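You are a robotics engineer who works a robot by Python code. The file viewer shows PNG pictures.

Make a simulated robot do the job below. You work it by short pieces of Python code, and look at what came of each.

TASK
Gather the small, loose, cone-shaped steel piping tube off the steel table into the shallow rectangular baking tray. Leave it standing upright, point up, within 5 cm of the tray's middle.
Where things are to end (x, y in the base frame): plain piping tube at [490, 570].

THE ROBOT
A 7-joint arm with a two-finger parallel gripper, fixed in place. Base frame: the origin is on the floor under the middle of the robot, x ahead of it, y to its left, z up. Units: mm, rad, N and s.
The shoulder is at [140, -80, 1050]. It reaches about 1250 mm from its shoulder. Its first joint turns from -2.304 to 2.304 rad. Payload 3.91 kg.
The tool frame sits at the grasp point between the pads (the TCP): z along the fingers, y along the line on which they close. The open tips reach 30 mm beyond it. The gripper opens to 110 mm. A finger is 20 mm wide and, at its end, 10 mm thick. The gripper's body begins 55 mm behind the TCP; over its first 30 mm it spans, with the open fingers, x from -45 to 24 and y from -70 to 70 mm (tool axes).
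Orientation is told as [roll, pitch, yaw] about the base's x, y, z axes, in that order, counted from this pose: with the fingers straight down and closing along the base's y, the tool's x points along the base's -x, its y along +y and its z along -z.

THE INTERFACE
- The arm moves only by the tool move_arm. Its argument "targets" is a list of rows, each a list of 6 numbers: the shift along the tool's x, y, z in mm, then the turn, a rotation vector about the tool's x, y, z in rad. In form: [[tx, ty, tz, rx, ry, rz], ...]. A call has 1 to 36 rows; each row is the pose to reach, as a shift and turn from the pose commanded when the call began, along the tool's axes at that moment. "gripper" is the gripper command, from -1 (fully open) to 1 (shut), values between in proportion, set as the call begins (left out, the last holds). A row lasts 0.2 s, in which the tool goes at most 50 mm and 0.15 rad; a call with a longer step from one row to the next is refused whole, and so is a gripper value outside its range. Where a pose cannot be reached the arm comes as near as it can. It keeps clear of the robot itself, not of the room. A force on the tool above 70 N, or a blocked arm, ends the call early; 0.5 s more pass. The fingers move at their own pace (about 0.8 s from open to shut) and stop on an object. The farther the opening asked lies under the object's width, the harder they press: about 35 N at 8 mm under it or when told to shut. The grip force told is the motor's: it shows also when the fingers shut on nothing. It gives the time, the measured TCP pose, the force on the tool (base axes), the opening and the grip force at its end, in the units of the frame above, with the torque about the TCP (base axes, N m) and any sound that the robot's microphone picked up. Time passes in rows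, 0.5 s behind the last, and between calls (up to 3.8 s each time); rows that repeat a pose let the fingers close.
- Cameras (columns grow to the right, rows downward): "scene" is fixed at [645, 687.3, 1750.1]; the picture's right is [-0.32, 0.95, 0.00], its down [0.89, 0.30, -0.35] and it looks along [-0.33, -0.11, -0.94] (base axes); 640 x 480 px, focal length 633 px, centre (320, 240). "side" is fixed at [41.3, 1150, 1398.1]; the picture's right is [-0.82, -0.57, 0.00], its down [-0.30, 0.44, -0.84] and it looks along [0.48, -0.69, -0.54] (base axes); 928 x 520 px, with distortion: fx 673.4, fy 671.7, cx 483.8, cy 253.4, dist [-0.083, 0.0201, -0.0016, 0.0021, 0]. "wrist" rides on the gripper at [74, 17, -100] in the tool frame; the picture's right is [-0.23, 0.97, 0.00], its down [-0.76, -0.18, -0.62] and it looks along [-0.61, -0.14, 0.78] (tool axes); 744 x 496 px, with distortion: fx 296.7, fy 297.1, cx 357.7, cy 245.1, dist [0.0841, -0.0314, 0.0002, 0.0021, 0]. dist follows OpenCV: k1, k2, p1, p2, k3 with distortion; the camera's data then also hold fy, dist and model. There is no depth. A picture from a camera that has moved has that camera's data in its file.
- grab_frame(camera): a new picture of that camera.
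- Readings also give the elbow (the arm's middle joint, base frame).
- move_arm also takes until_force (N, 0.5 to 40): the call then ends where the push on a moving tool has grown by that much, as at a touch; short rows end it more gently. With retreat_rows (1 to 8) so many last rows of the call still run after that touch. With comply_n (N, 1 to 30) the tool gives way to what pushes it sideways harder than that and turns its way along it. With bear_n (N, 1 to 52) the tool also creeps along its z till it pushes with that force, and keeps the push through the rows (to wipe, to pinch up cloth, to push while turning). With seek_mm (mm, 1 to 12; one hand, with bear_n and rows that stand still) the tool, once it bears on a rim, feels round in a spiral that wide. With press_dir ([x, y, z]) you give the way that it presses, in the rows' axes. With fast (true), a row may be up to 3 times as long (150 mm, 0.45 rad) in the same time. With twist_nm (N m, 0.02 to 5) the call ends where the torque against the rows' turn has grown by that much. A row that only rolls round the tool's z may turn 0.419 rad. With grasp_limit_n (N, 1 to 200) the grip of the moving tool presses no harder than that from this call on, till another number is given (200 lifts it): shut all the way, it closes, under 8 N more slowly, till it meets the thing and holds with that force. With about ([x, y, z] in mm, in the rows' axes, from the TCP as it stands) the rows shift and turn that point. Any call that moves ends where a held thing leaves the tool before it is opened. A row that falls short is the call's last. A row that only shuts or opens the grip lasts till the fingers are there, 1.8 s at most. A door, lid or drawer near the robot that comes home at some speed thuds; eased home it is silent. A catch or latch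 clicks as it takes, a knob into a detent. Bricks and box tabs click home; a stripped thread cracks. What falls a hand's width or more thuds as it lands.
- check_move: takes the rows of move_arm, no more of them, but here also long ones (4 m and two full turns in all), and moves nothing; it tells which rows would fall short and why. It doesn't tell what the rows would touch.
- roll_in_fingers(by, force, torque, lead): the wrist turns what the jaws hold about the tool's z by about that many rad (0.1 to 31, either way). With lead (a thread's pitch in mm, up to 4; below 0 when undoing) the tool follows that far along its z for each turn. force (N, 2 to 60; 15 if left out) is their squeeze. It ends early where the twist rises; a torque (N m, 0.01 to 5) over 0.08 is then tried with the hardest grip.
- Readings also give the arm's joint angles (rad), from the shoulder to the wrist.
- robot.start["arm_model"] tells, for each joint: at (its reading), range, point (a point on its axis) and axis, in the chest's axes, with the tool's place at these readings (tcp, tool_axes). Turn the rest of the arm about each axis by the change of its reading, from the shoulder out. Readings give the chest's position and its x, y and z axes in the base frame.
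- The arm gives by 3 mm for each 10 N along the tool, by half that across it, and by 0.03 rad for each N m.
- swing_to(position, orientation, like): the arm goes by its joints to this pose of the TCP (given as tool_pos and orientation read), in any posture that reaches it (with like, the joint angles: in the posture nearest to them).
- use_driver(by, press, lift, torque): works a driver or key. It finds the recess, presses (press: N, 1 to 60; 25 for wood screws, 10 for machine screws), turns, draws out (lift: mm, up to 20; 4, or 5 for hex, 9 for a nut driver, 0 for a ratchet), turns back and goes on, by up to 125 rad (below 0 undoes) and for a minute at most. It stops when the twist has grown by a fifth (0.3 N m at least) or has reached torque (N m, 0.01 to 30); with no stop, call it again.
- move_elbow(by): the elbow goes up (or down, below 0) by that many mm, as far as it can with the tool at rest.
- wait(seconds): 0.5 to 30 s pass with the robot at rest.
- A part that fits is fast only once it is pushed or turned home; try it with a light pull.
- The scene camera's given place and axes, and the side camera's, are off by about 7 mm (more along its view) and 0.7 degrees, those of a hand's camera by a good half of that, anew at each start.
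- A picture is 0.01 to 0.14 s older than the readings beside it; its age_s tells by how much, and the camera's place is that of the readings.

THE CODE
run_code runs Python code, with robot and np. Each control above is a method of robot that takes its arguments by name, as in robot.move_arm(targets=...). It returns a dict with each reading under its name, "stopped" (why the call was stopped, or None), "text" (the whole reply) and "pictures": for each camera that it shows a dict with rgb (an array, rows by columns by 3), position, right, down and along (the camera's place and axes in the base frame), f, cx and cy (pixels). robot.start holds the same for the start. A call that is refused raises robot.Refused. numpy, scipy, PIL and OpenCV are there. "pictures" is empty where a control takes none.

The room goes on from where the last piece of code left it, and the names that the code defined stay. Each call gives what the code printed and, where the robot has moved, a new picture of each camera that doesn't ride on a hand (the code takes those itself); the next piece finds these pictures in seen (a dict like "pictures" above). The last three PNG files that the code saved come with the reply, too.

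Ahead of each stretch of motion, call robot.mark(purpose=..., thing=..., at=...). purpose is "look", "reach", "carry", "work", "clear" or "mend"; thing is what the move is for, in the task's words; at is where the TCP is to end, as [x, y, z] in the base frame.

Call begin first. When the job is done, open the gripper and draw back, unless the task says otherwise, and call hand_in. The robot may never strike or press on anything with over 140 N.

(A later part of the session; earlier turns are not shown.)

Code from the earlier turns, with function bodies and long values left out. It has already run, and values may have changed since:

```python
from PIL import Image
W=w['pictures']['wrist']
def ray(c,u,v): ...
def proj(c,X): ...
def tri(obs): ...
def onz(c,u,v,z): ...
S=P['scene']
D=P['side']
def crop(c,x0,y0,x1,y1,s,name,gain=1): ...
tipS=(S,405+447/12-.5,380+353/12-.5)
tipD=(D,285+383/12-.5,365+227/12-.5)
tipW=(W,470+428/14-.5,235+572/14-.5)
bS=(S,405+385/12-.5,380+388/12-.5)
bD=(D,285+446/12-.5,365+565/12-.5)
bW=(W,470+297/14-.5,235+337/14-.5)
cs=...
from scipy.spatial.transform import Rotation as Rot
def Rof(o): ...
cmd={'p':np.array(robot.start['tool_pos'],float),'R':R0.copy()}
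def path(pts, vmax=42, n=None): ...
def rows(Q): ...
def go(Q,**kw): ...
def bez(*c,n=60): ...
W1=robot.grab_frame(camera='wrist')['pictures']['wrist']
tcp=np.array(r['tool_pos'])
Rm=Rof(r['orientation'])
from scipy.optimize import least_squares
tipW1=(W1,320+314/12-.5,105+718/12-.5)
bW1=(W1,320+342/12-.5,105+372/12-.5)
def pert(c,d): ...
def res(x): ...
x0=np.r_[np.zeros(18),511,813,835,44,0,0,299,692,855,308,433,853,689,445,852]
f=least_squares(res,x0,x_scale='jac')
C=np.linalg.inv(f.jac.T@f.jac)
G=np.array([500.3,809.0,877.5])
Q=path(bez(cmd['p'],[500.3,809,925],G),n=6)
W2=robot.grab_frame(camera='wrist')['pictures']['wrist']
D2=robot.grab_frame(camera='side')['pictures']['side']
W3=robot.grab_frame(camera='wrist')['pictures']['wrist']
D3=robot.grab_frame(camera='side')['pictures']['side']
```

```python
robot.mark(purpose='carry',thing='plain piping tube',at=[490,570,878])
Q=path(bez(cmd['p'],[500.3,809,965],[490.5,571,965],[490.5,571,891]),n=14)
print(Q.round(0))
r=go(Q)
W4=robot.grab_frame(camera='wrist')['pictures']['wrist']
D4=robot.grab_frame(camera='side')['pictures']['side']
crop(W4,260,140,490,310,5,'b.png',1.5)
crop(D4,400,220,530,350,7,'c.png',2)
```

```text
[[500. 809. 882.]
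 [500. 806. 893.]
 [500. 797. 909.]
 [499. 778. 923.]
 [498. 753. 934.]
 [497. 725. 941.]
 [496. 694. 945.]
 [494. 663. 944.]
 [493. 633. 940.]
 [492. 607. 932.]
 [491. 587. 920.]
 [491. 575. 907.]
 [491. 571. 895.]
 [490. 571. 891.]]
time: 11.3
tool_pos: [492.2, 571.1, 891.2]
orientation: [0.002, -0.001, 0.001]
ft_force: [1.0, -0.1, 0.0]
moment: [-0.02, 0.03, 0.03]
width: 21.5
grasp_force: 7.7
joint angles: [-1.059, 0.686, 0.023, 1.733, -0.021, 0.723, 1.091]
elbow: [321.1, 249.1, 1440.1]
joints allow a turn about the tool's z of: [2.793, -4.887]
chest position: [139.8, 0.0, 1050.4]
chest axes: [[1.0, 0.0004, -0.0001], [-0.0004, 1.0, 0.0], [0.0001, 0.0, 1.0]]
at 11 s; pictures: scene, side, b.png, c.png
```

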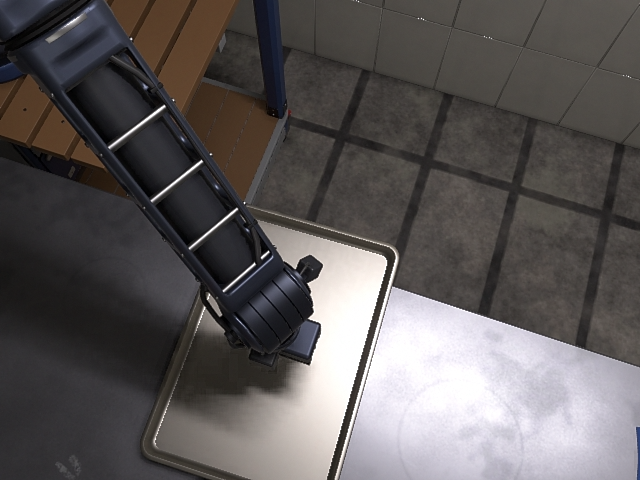

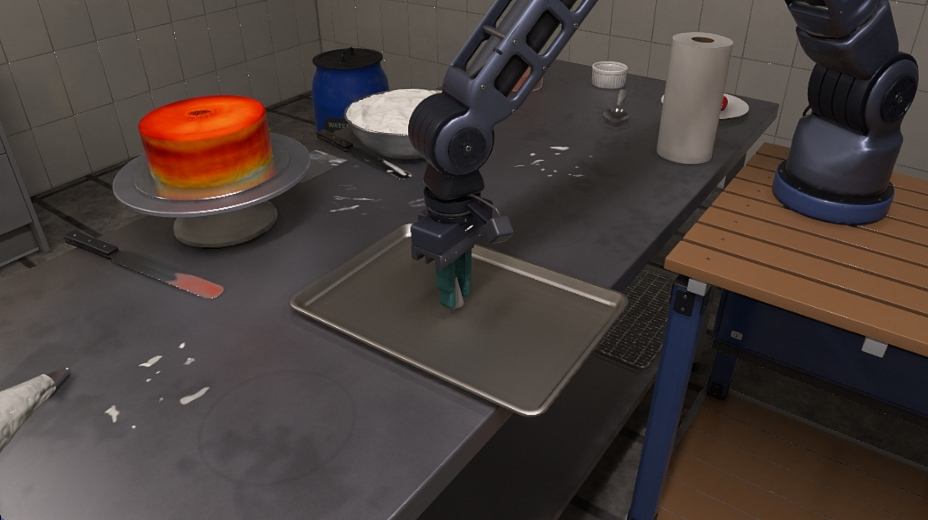

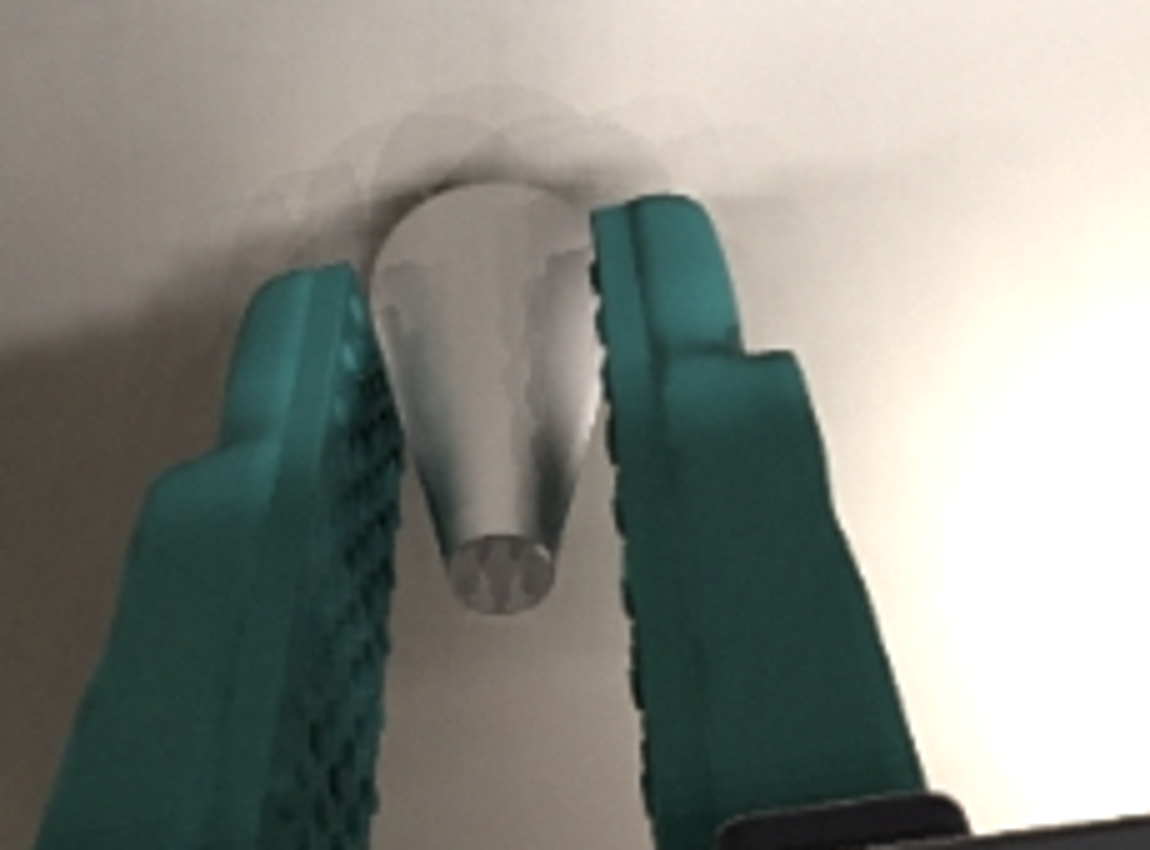

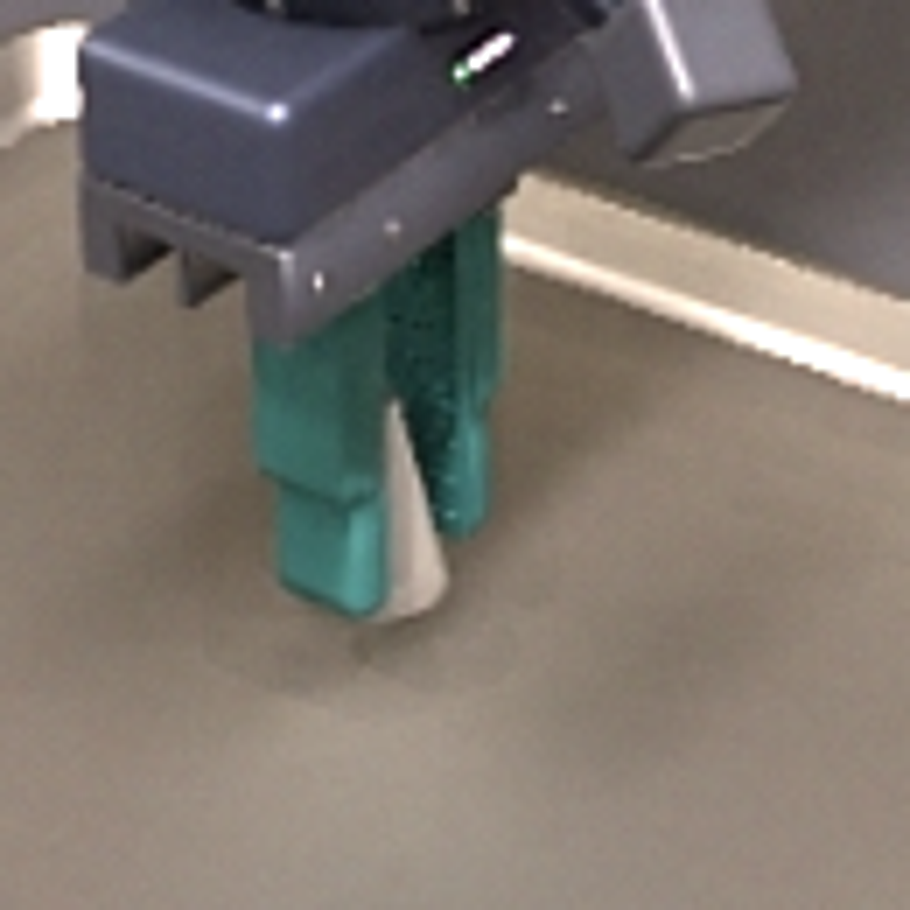

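```python
Q=[np.array([490.5,571,z]) for z in (887,884,882,880.5,879,877.5,876,874.5)]
r=go(Q,until_force=2.5)
W5=robot.grab_frame(camera='wrist')['pictures']['wrist']
D5=robot.grab_frame(camera='side')['pictures']['side']
crop(W5,260,140,490,310,5,'b.png',1.5)
crop(D5,400,220,530,350,7,'c.png',2)
```

```text
time: 12.9
tool_pos: [491.8, 571.3, 880.7]
orientation: [0.002, -0.001, 0.001]
ft_force: [0.5, -0.3, 1.9]
moment: [-0.05, -0.05, -0.02]
width: 21.5
grasp_force: 8.0
joint angles: [-1.059, 0.696, 0.021, 1.737, -0.021, 0.709, 1.091]
elbow: [330.7, 252.0, 1434.4]
joints allow a turn about the tool's z of: [2.793, -4.887]
chest position: [139.7, 0.0, 1050.4]
chest axes: [[1.0, 0.0004, 0.0], [-0.0004, 1.0, 0.0], [0.0, 0.0, 1.0]]
stopped in row 6: the force on the tool changed by as much as was asked; the commanded pose now lies on the row's line, as far along as the tool got
at 13 s; pictures: scene, side, b.png, c.png
```

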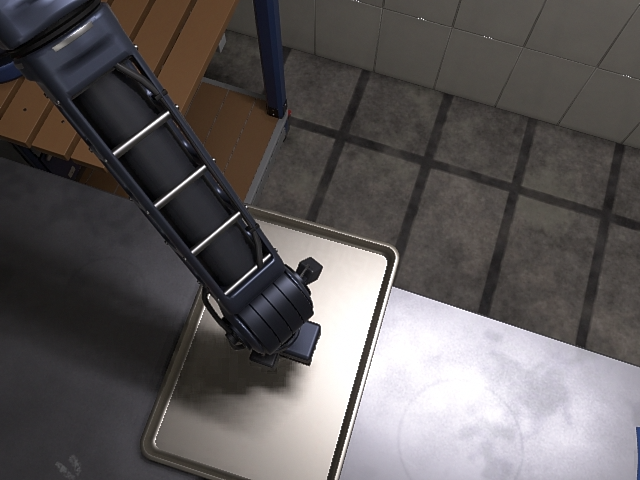

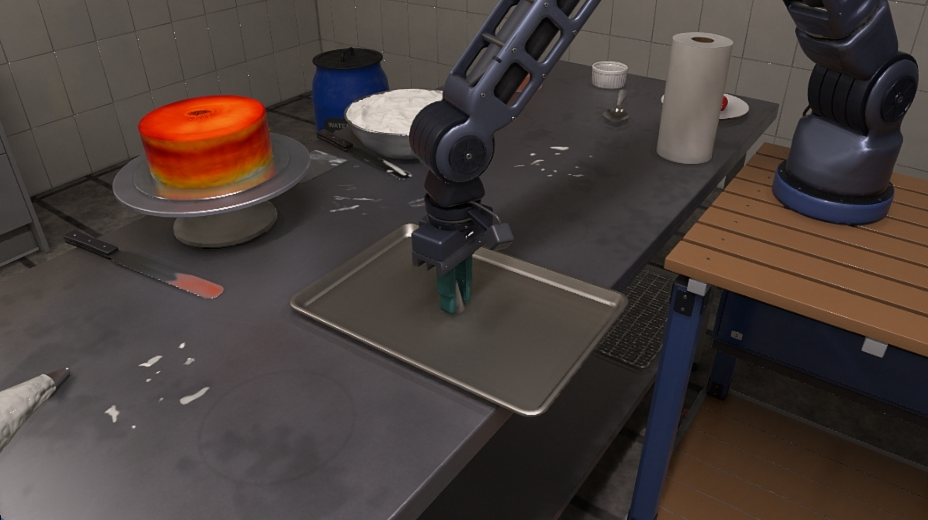

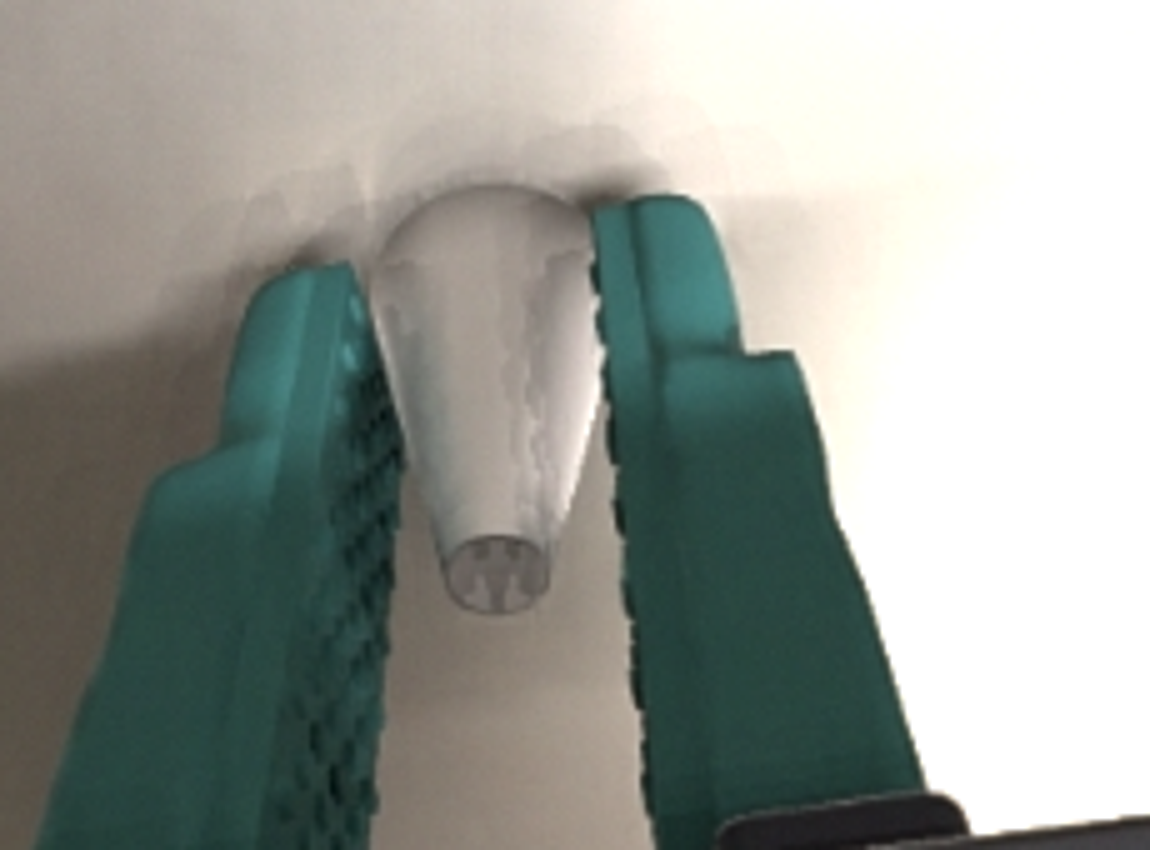

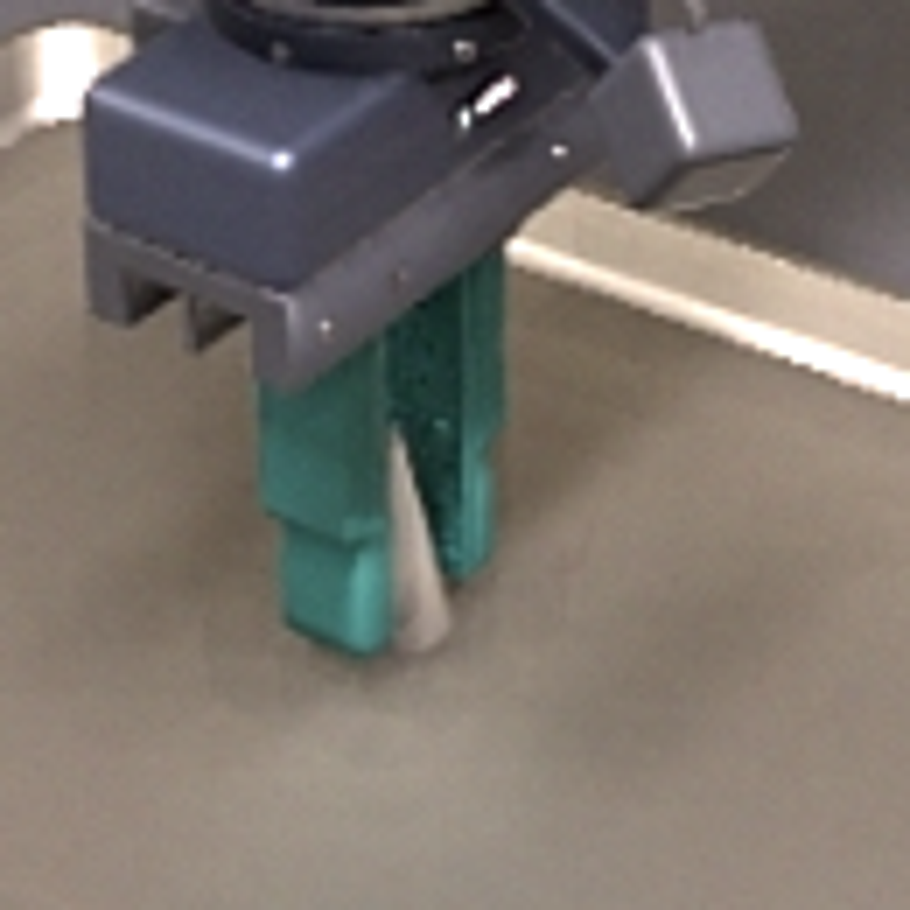

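```python
robot.mark(purpose='clear',thing='plain piping tube',at=[492,571,1020])
r=go([cmd['p'].copy()],gripper=-0.1)
assert r['width']>50
r=go(path([cmd['p']+[0,0,140]],n=6),gripper=-1.0)
W6=robot.grab_frame(camera='wrist')['pictures']['wrist']
D6=robot.grab_frame(camera='side')['pictures']['side']
Image.fromarray(W6['rgb']).save('w6.png')
crop(W6,310,50,380,130,11,'b.png',1)
crop(D6,420,260,490,330,12,'c.png',2)
```

```text
time: 13.6
tool_pos: [491.9, 571.4, 880.5]
orientation: [0.002, -0.001, 0.001]
ft_force: [0.2, -0.4, -0.7]
mean force: [0.0, 0.08, -0.01]
moment: [-0.01, -0.01, -0.02]
width: 59.9
grasp_force: 0.0
joint angles: [-1.059, 0.698, 0.021, 1.737, -0.021, 0.709, 1.091]
elbow: [330.7, 252.0, 1434.4]
joints allow a turn about the tool's z of: [2.793, -4.887]
chest position: [139.7, 0.0, 1050.4]
chest axes: [[1.0, 0.0004, 0.0], [-0.0004, 1.0, 0.0], [0.0, 0.0, 1.0]]
time: 15.2
tool_pos: [489.8, 570.0, 1021.3]
orientation: [0.002, -0.001, 0.001]
ft_force: [0.1, -0.7, 0.3]
moment: [0.0, -0.01, 0.03]
width: 110.0
grasp_force: 0.1
joint angles: [-1.058, 0.536, 0.026, 1.684, -0.016, 0.922, 1.089]
elbow: [295.4, 194.9, 1490.5]
joints allow a turn about the tool's z of: [2.793, -4.887]
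chest position: [139.7, 0.0, 1050.4]
chest axes: [[1.0, 0.0004, 0.0], [-0.0004, 1.0, 0.0], [0.0, 0.0, 1.0]]
at 15 s; pictures: scene, side, w6.png, b.png, c.png
```

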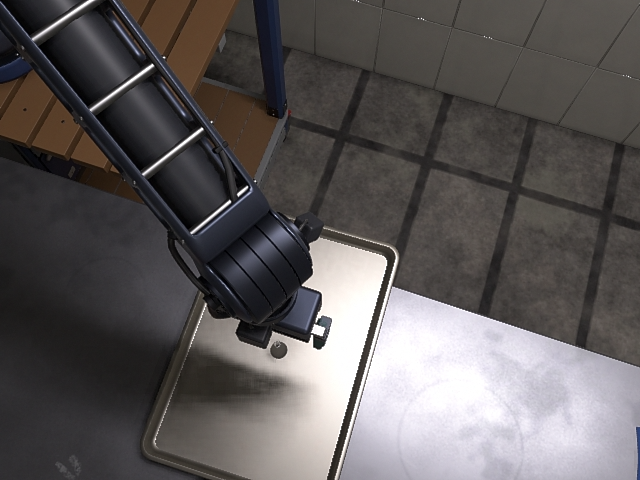

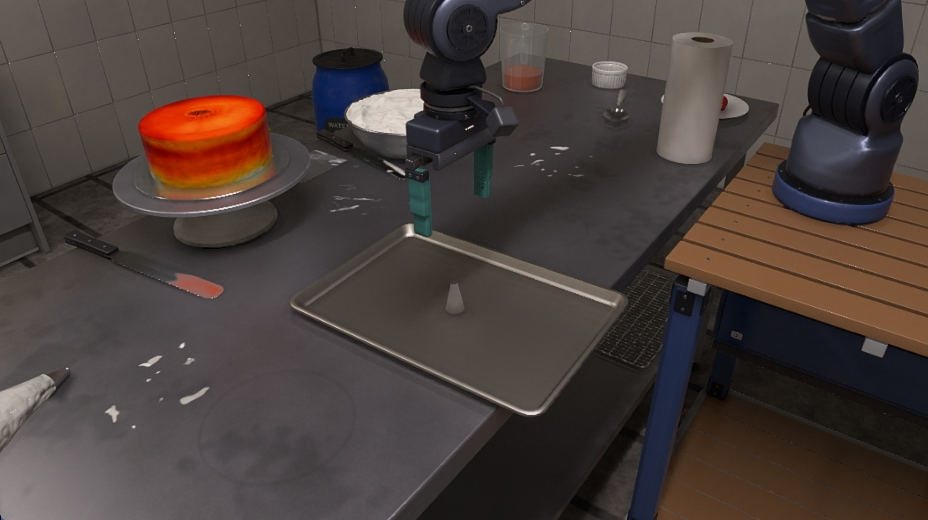

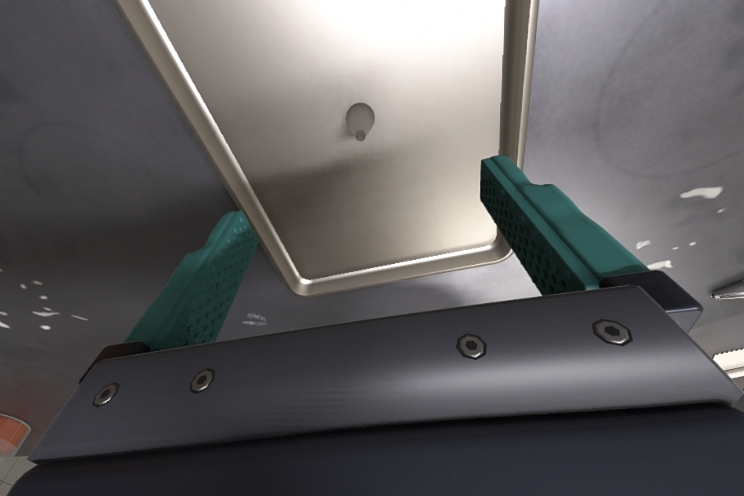

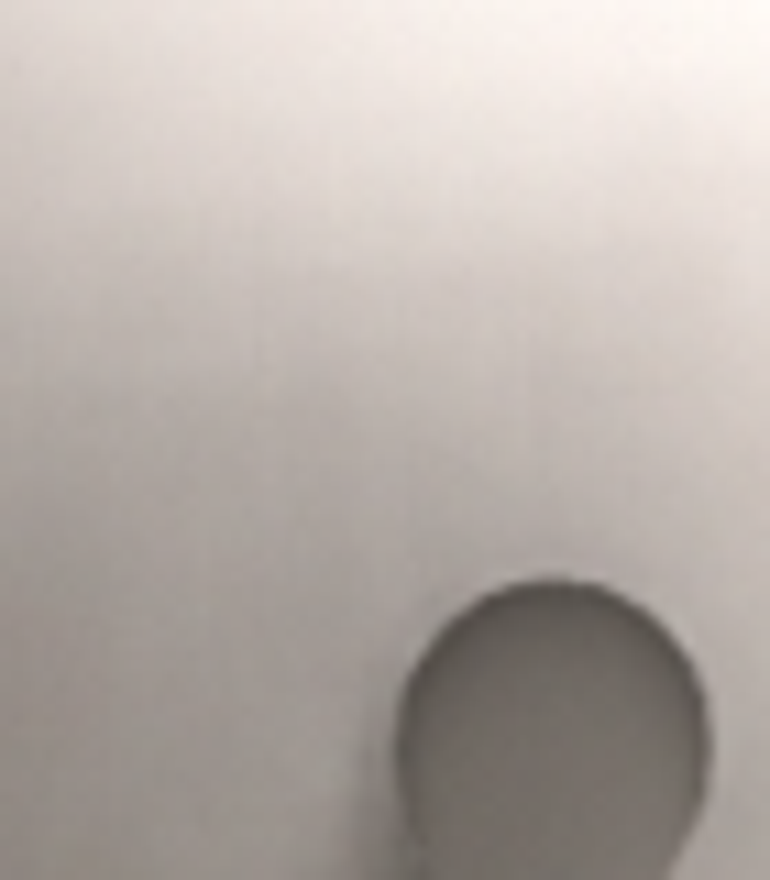

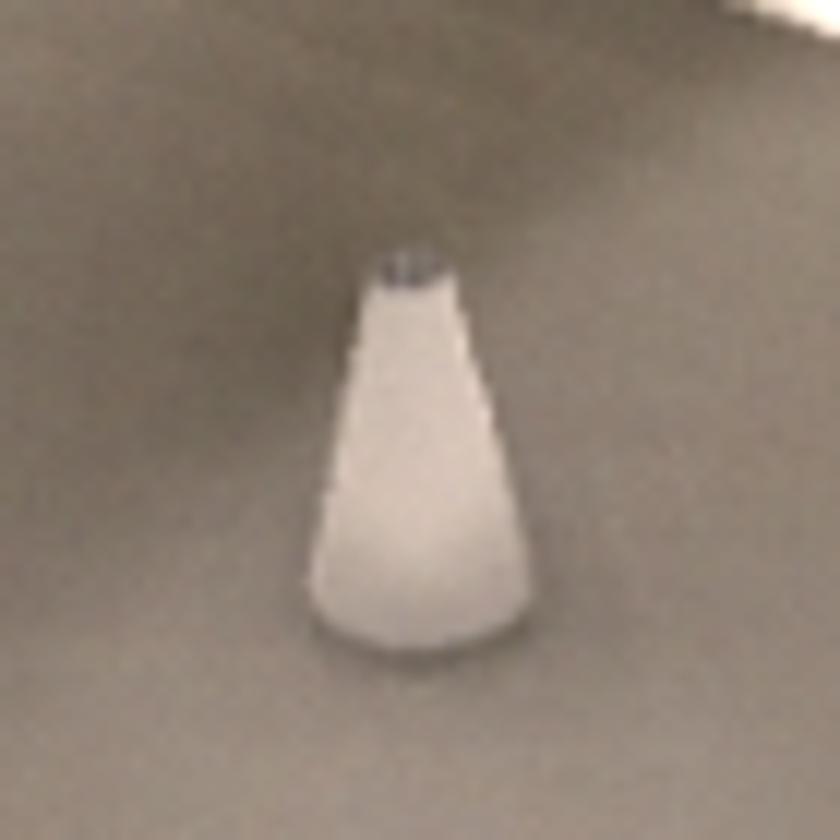

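```python
cD=pert(D6,f.x[6:12]);cW=pert(W6,f.x[12:18])
b=tri([(cD,420+420/12-.5,260+590/12-.5),(cW,310+553/11-.5,50+742/11-.5)]);t=tri([(cD,420+410/12-.5,260+268/12-.5),(cW,360,135.5)])
mid=np.mean([onz(cD,280+u/3,210+v/3,860) for u,v in((775,612),(1040,255),(388,40),(33,283))],0)
print(b,t,mid,np.linalg.norm(b[0][:2]-mid[:2]))
```

```text
(array([490.8, 572.1, 843.8]), [0.3, 0.3]) (array([491.2, 571.9, 888.1]), [0.6, 0.6]) [481.975 569.225 860.   ] 9.281500417497186
at 15 s; pictures: none, as the robot has not moved
```

Request:
hand_in()

```text
Handed in.
```

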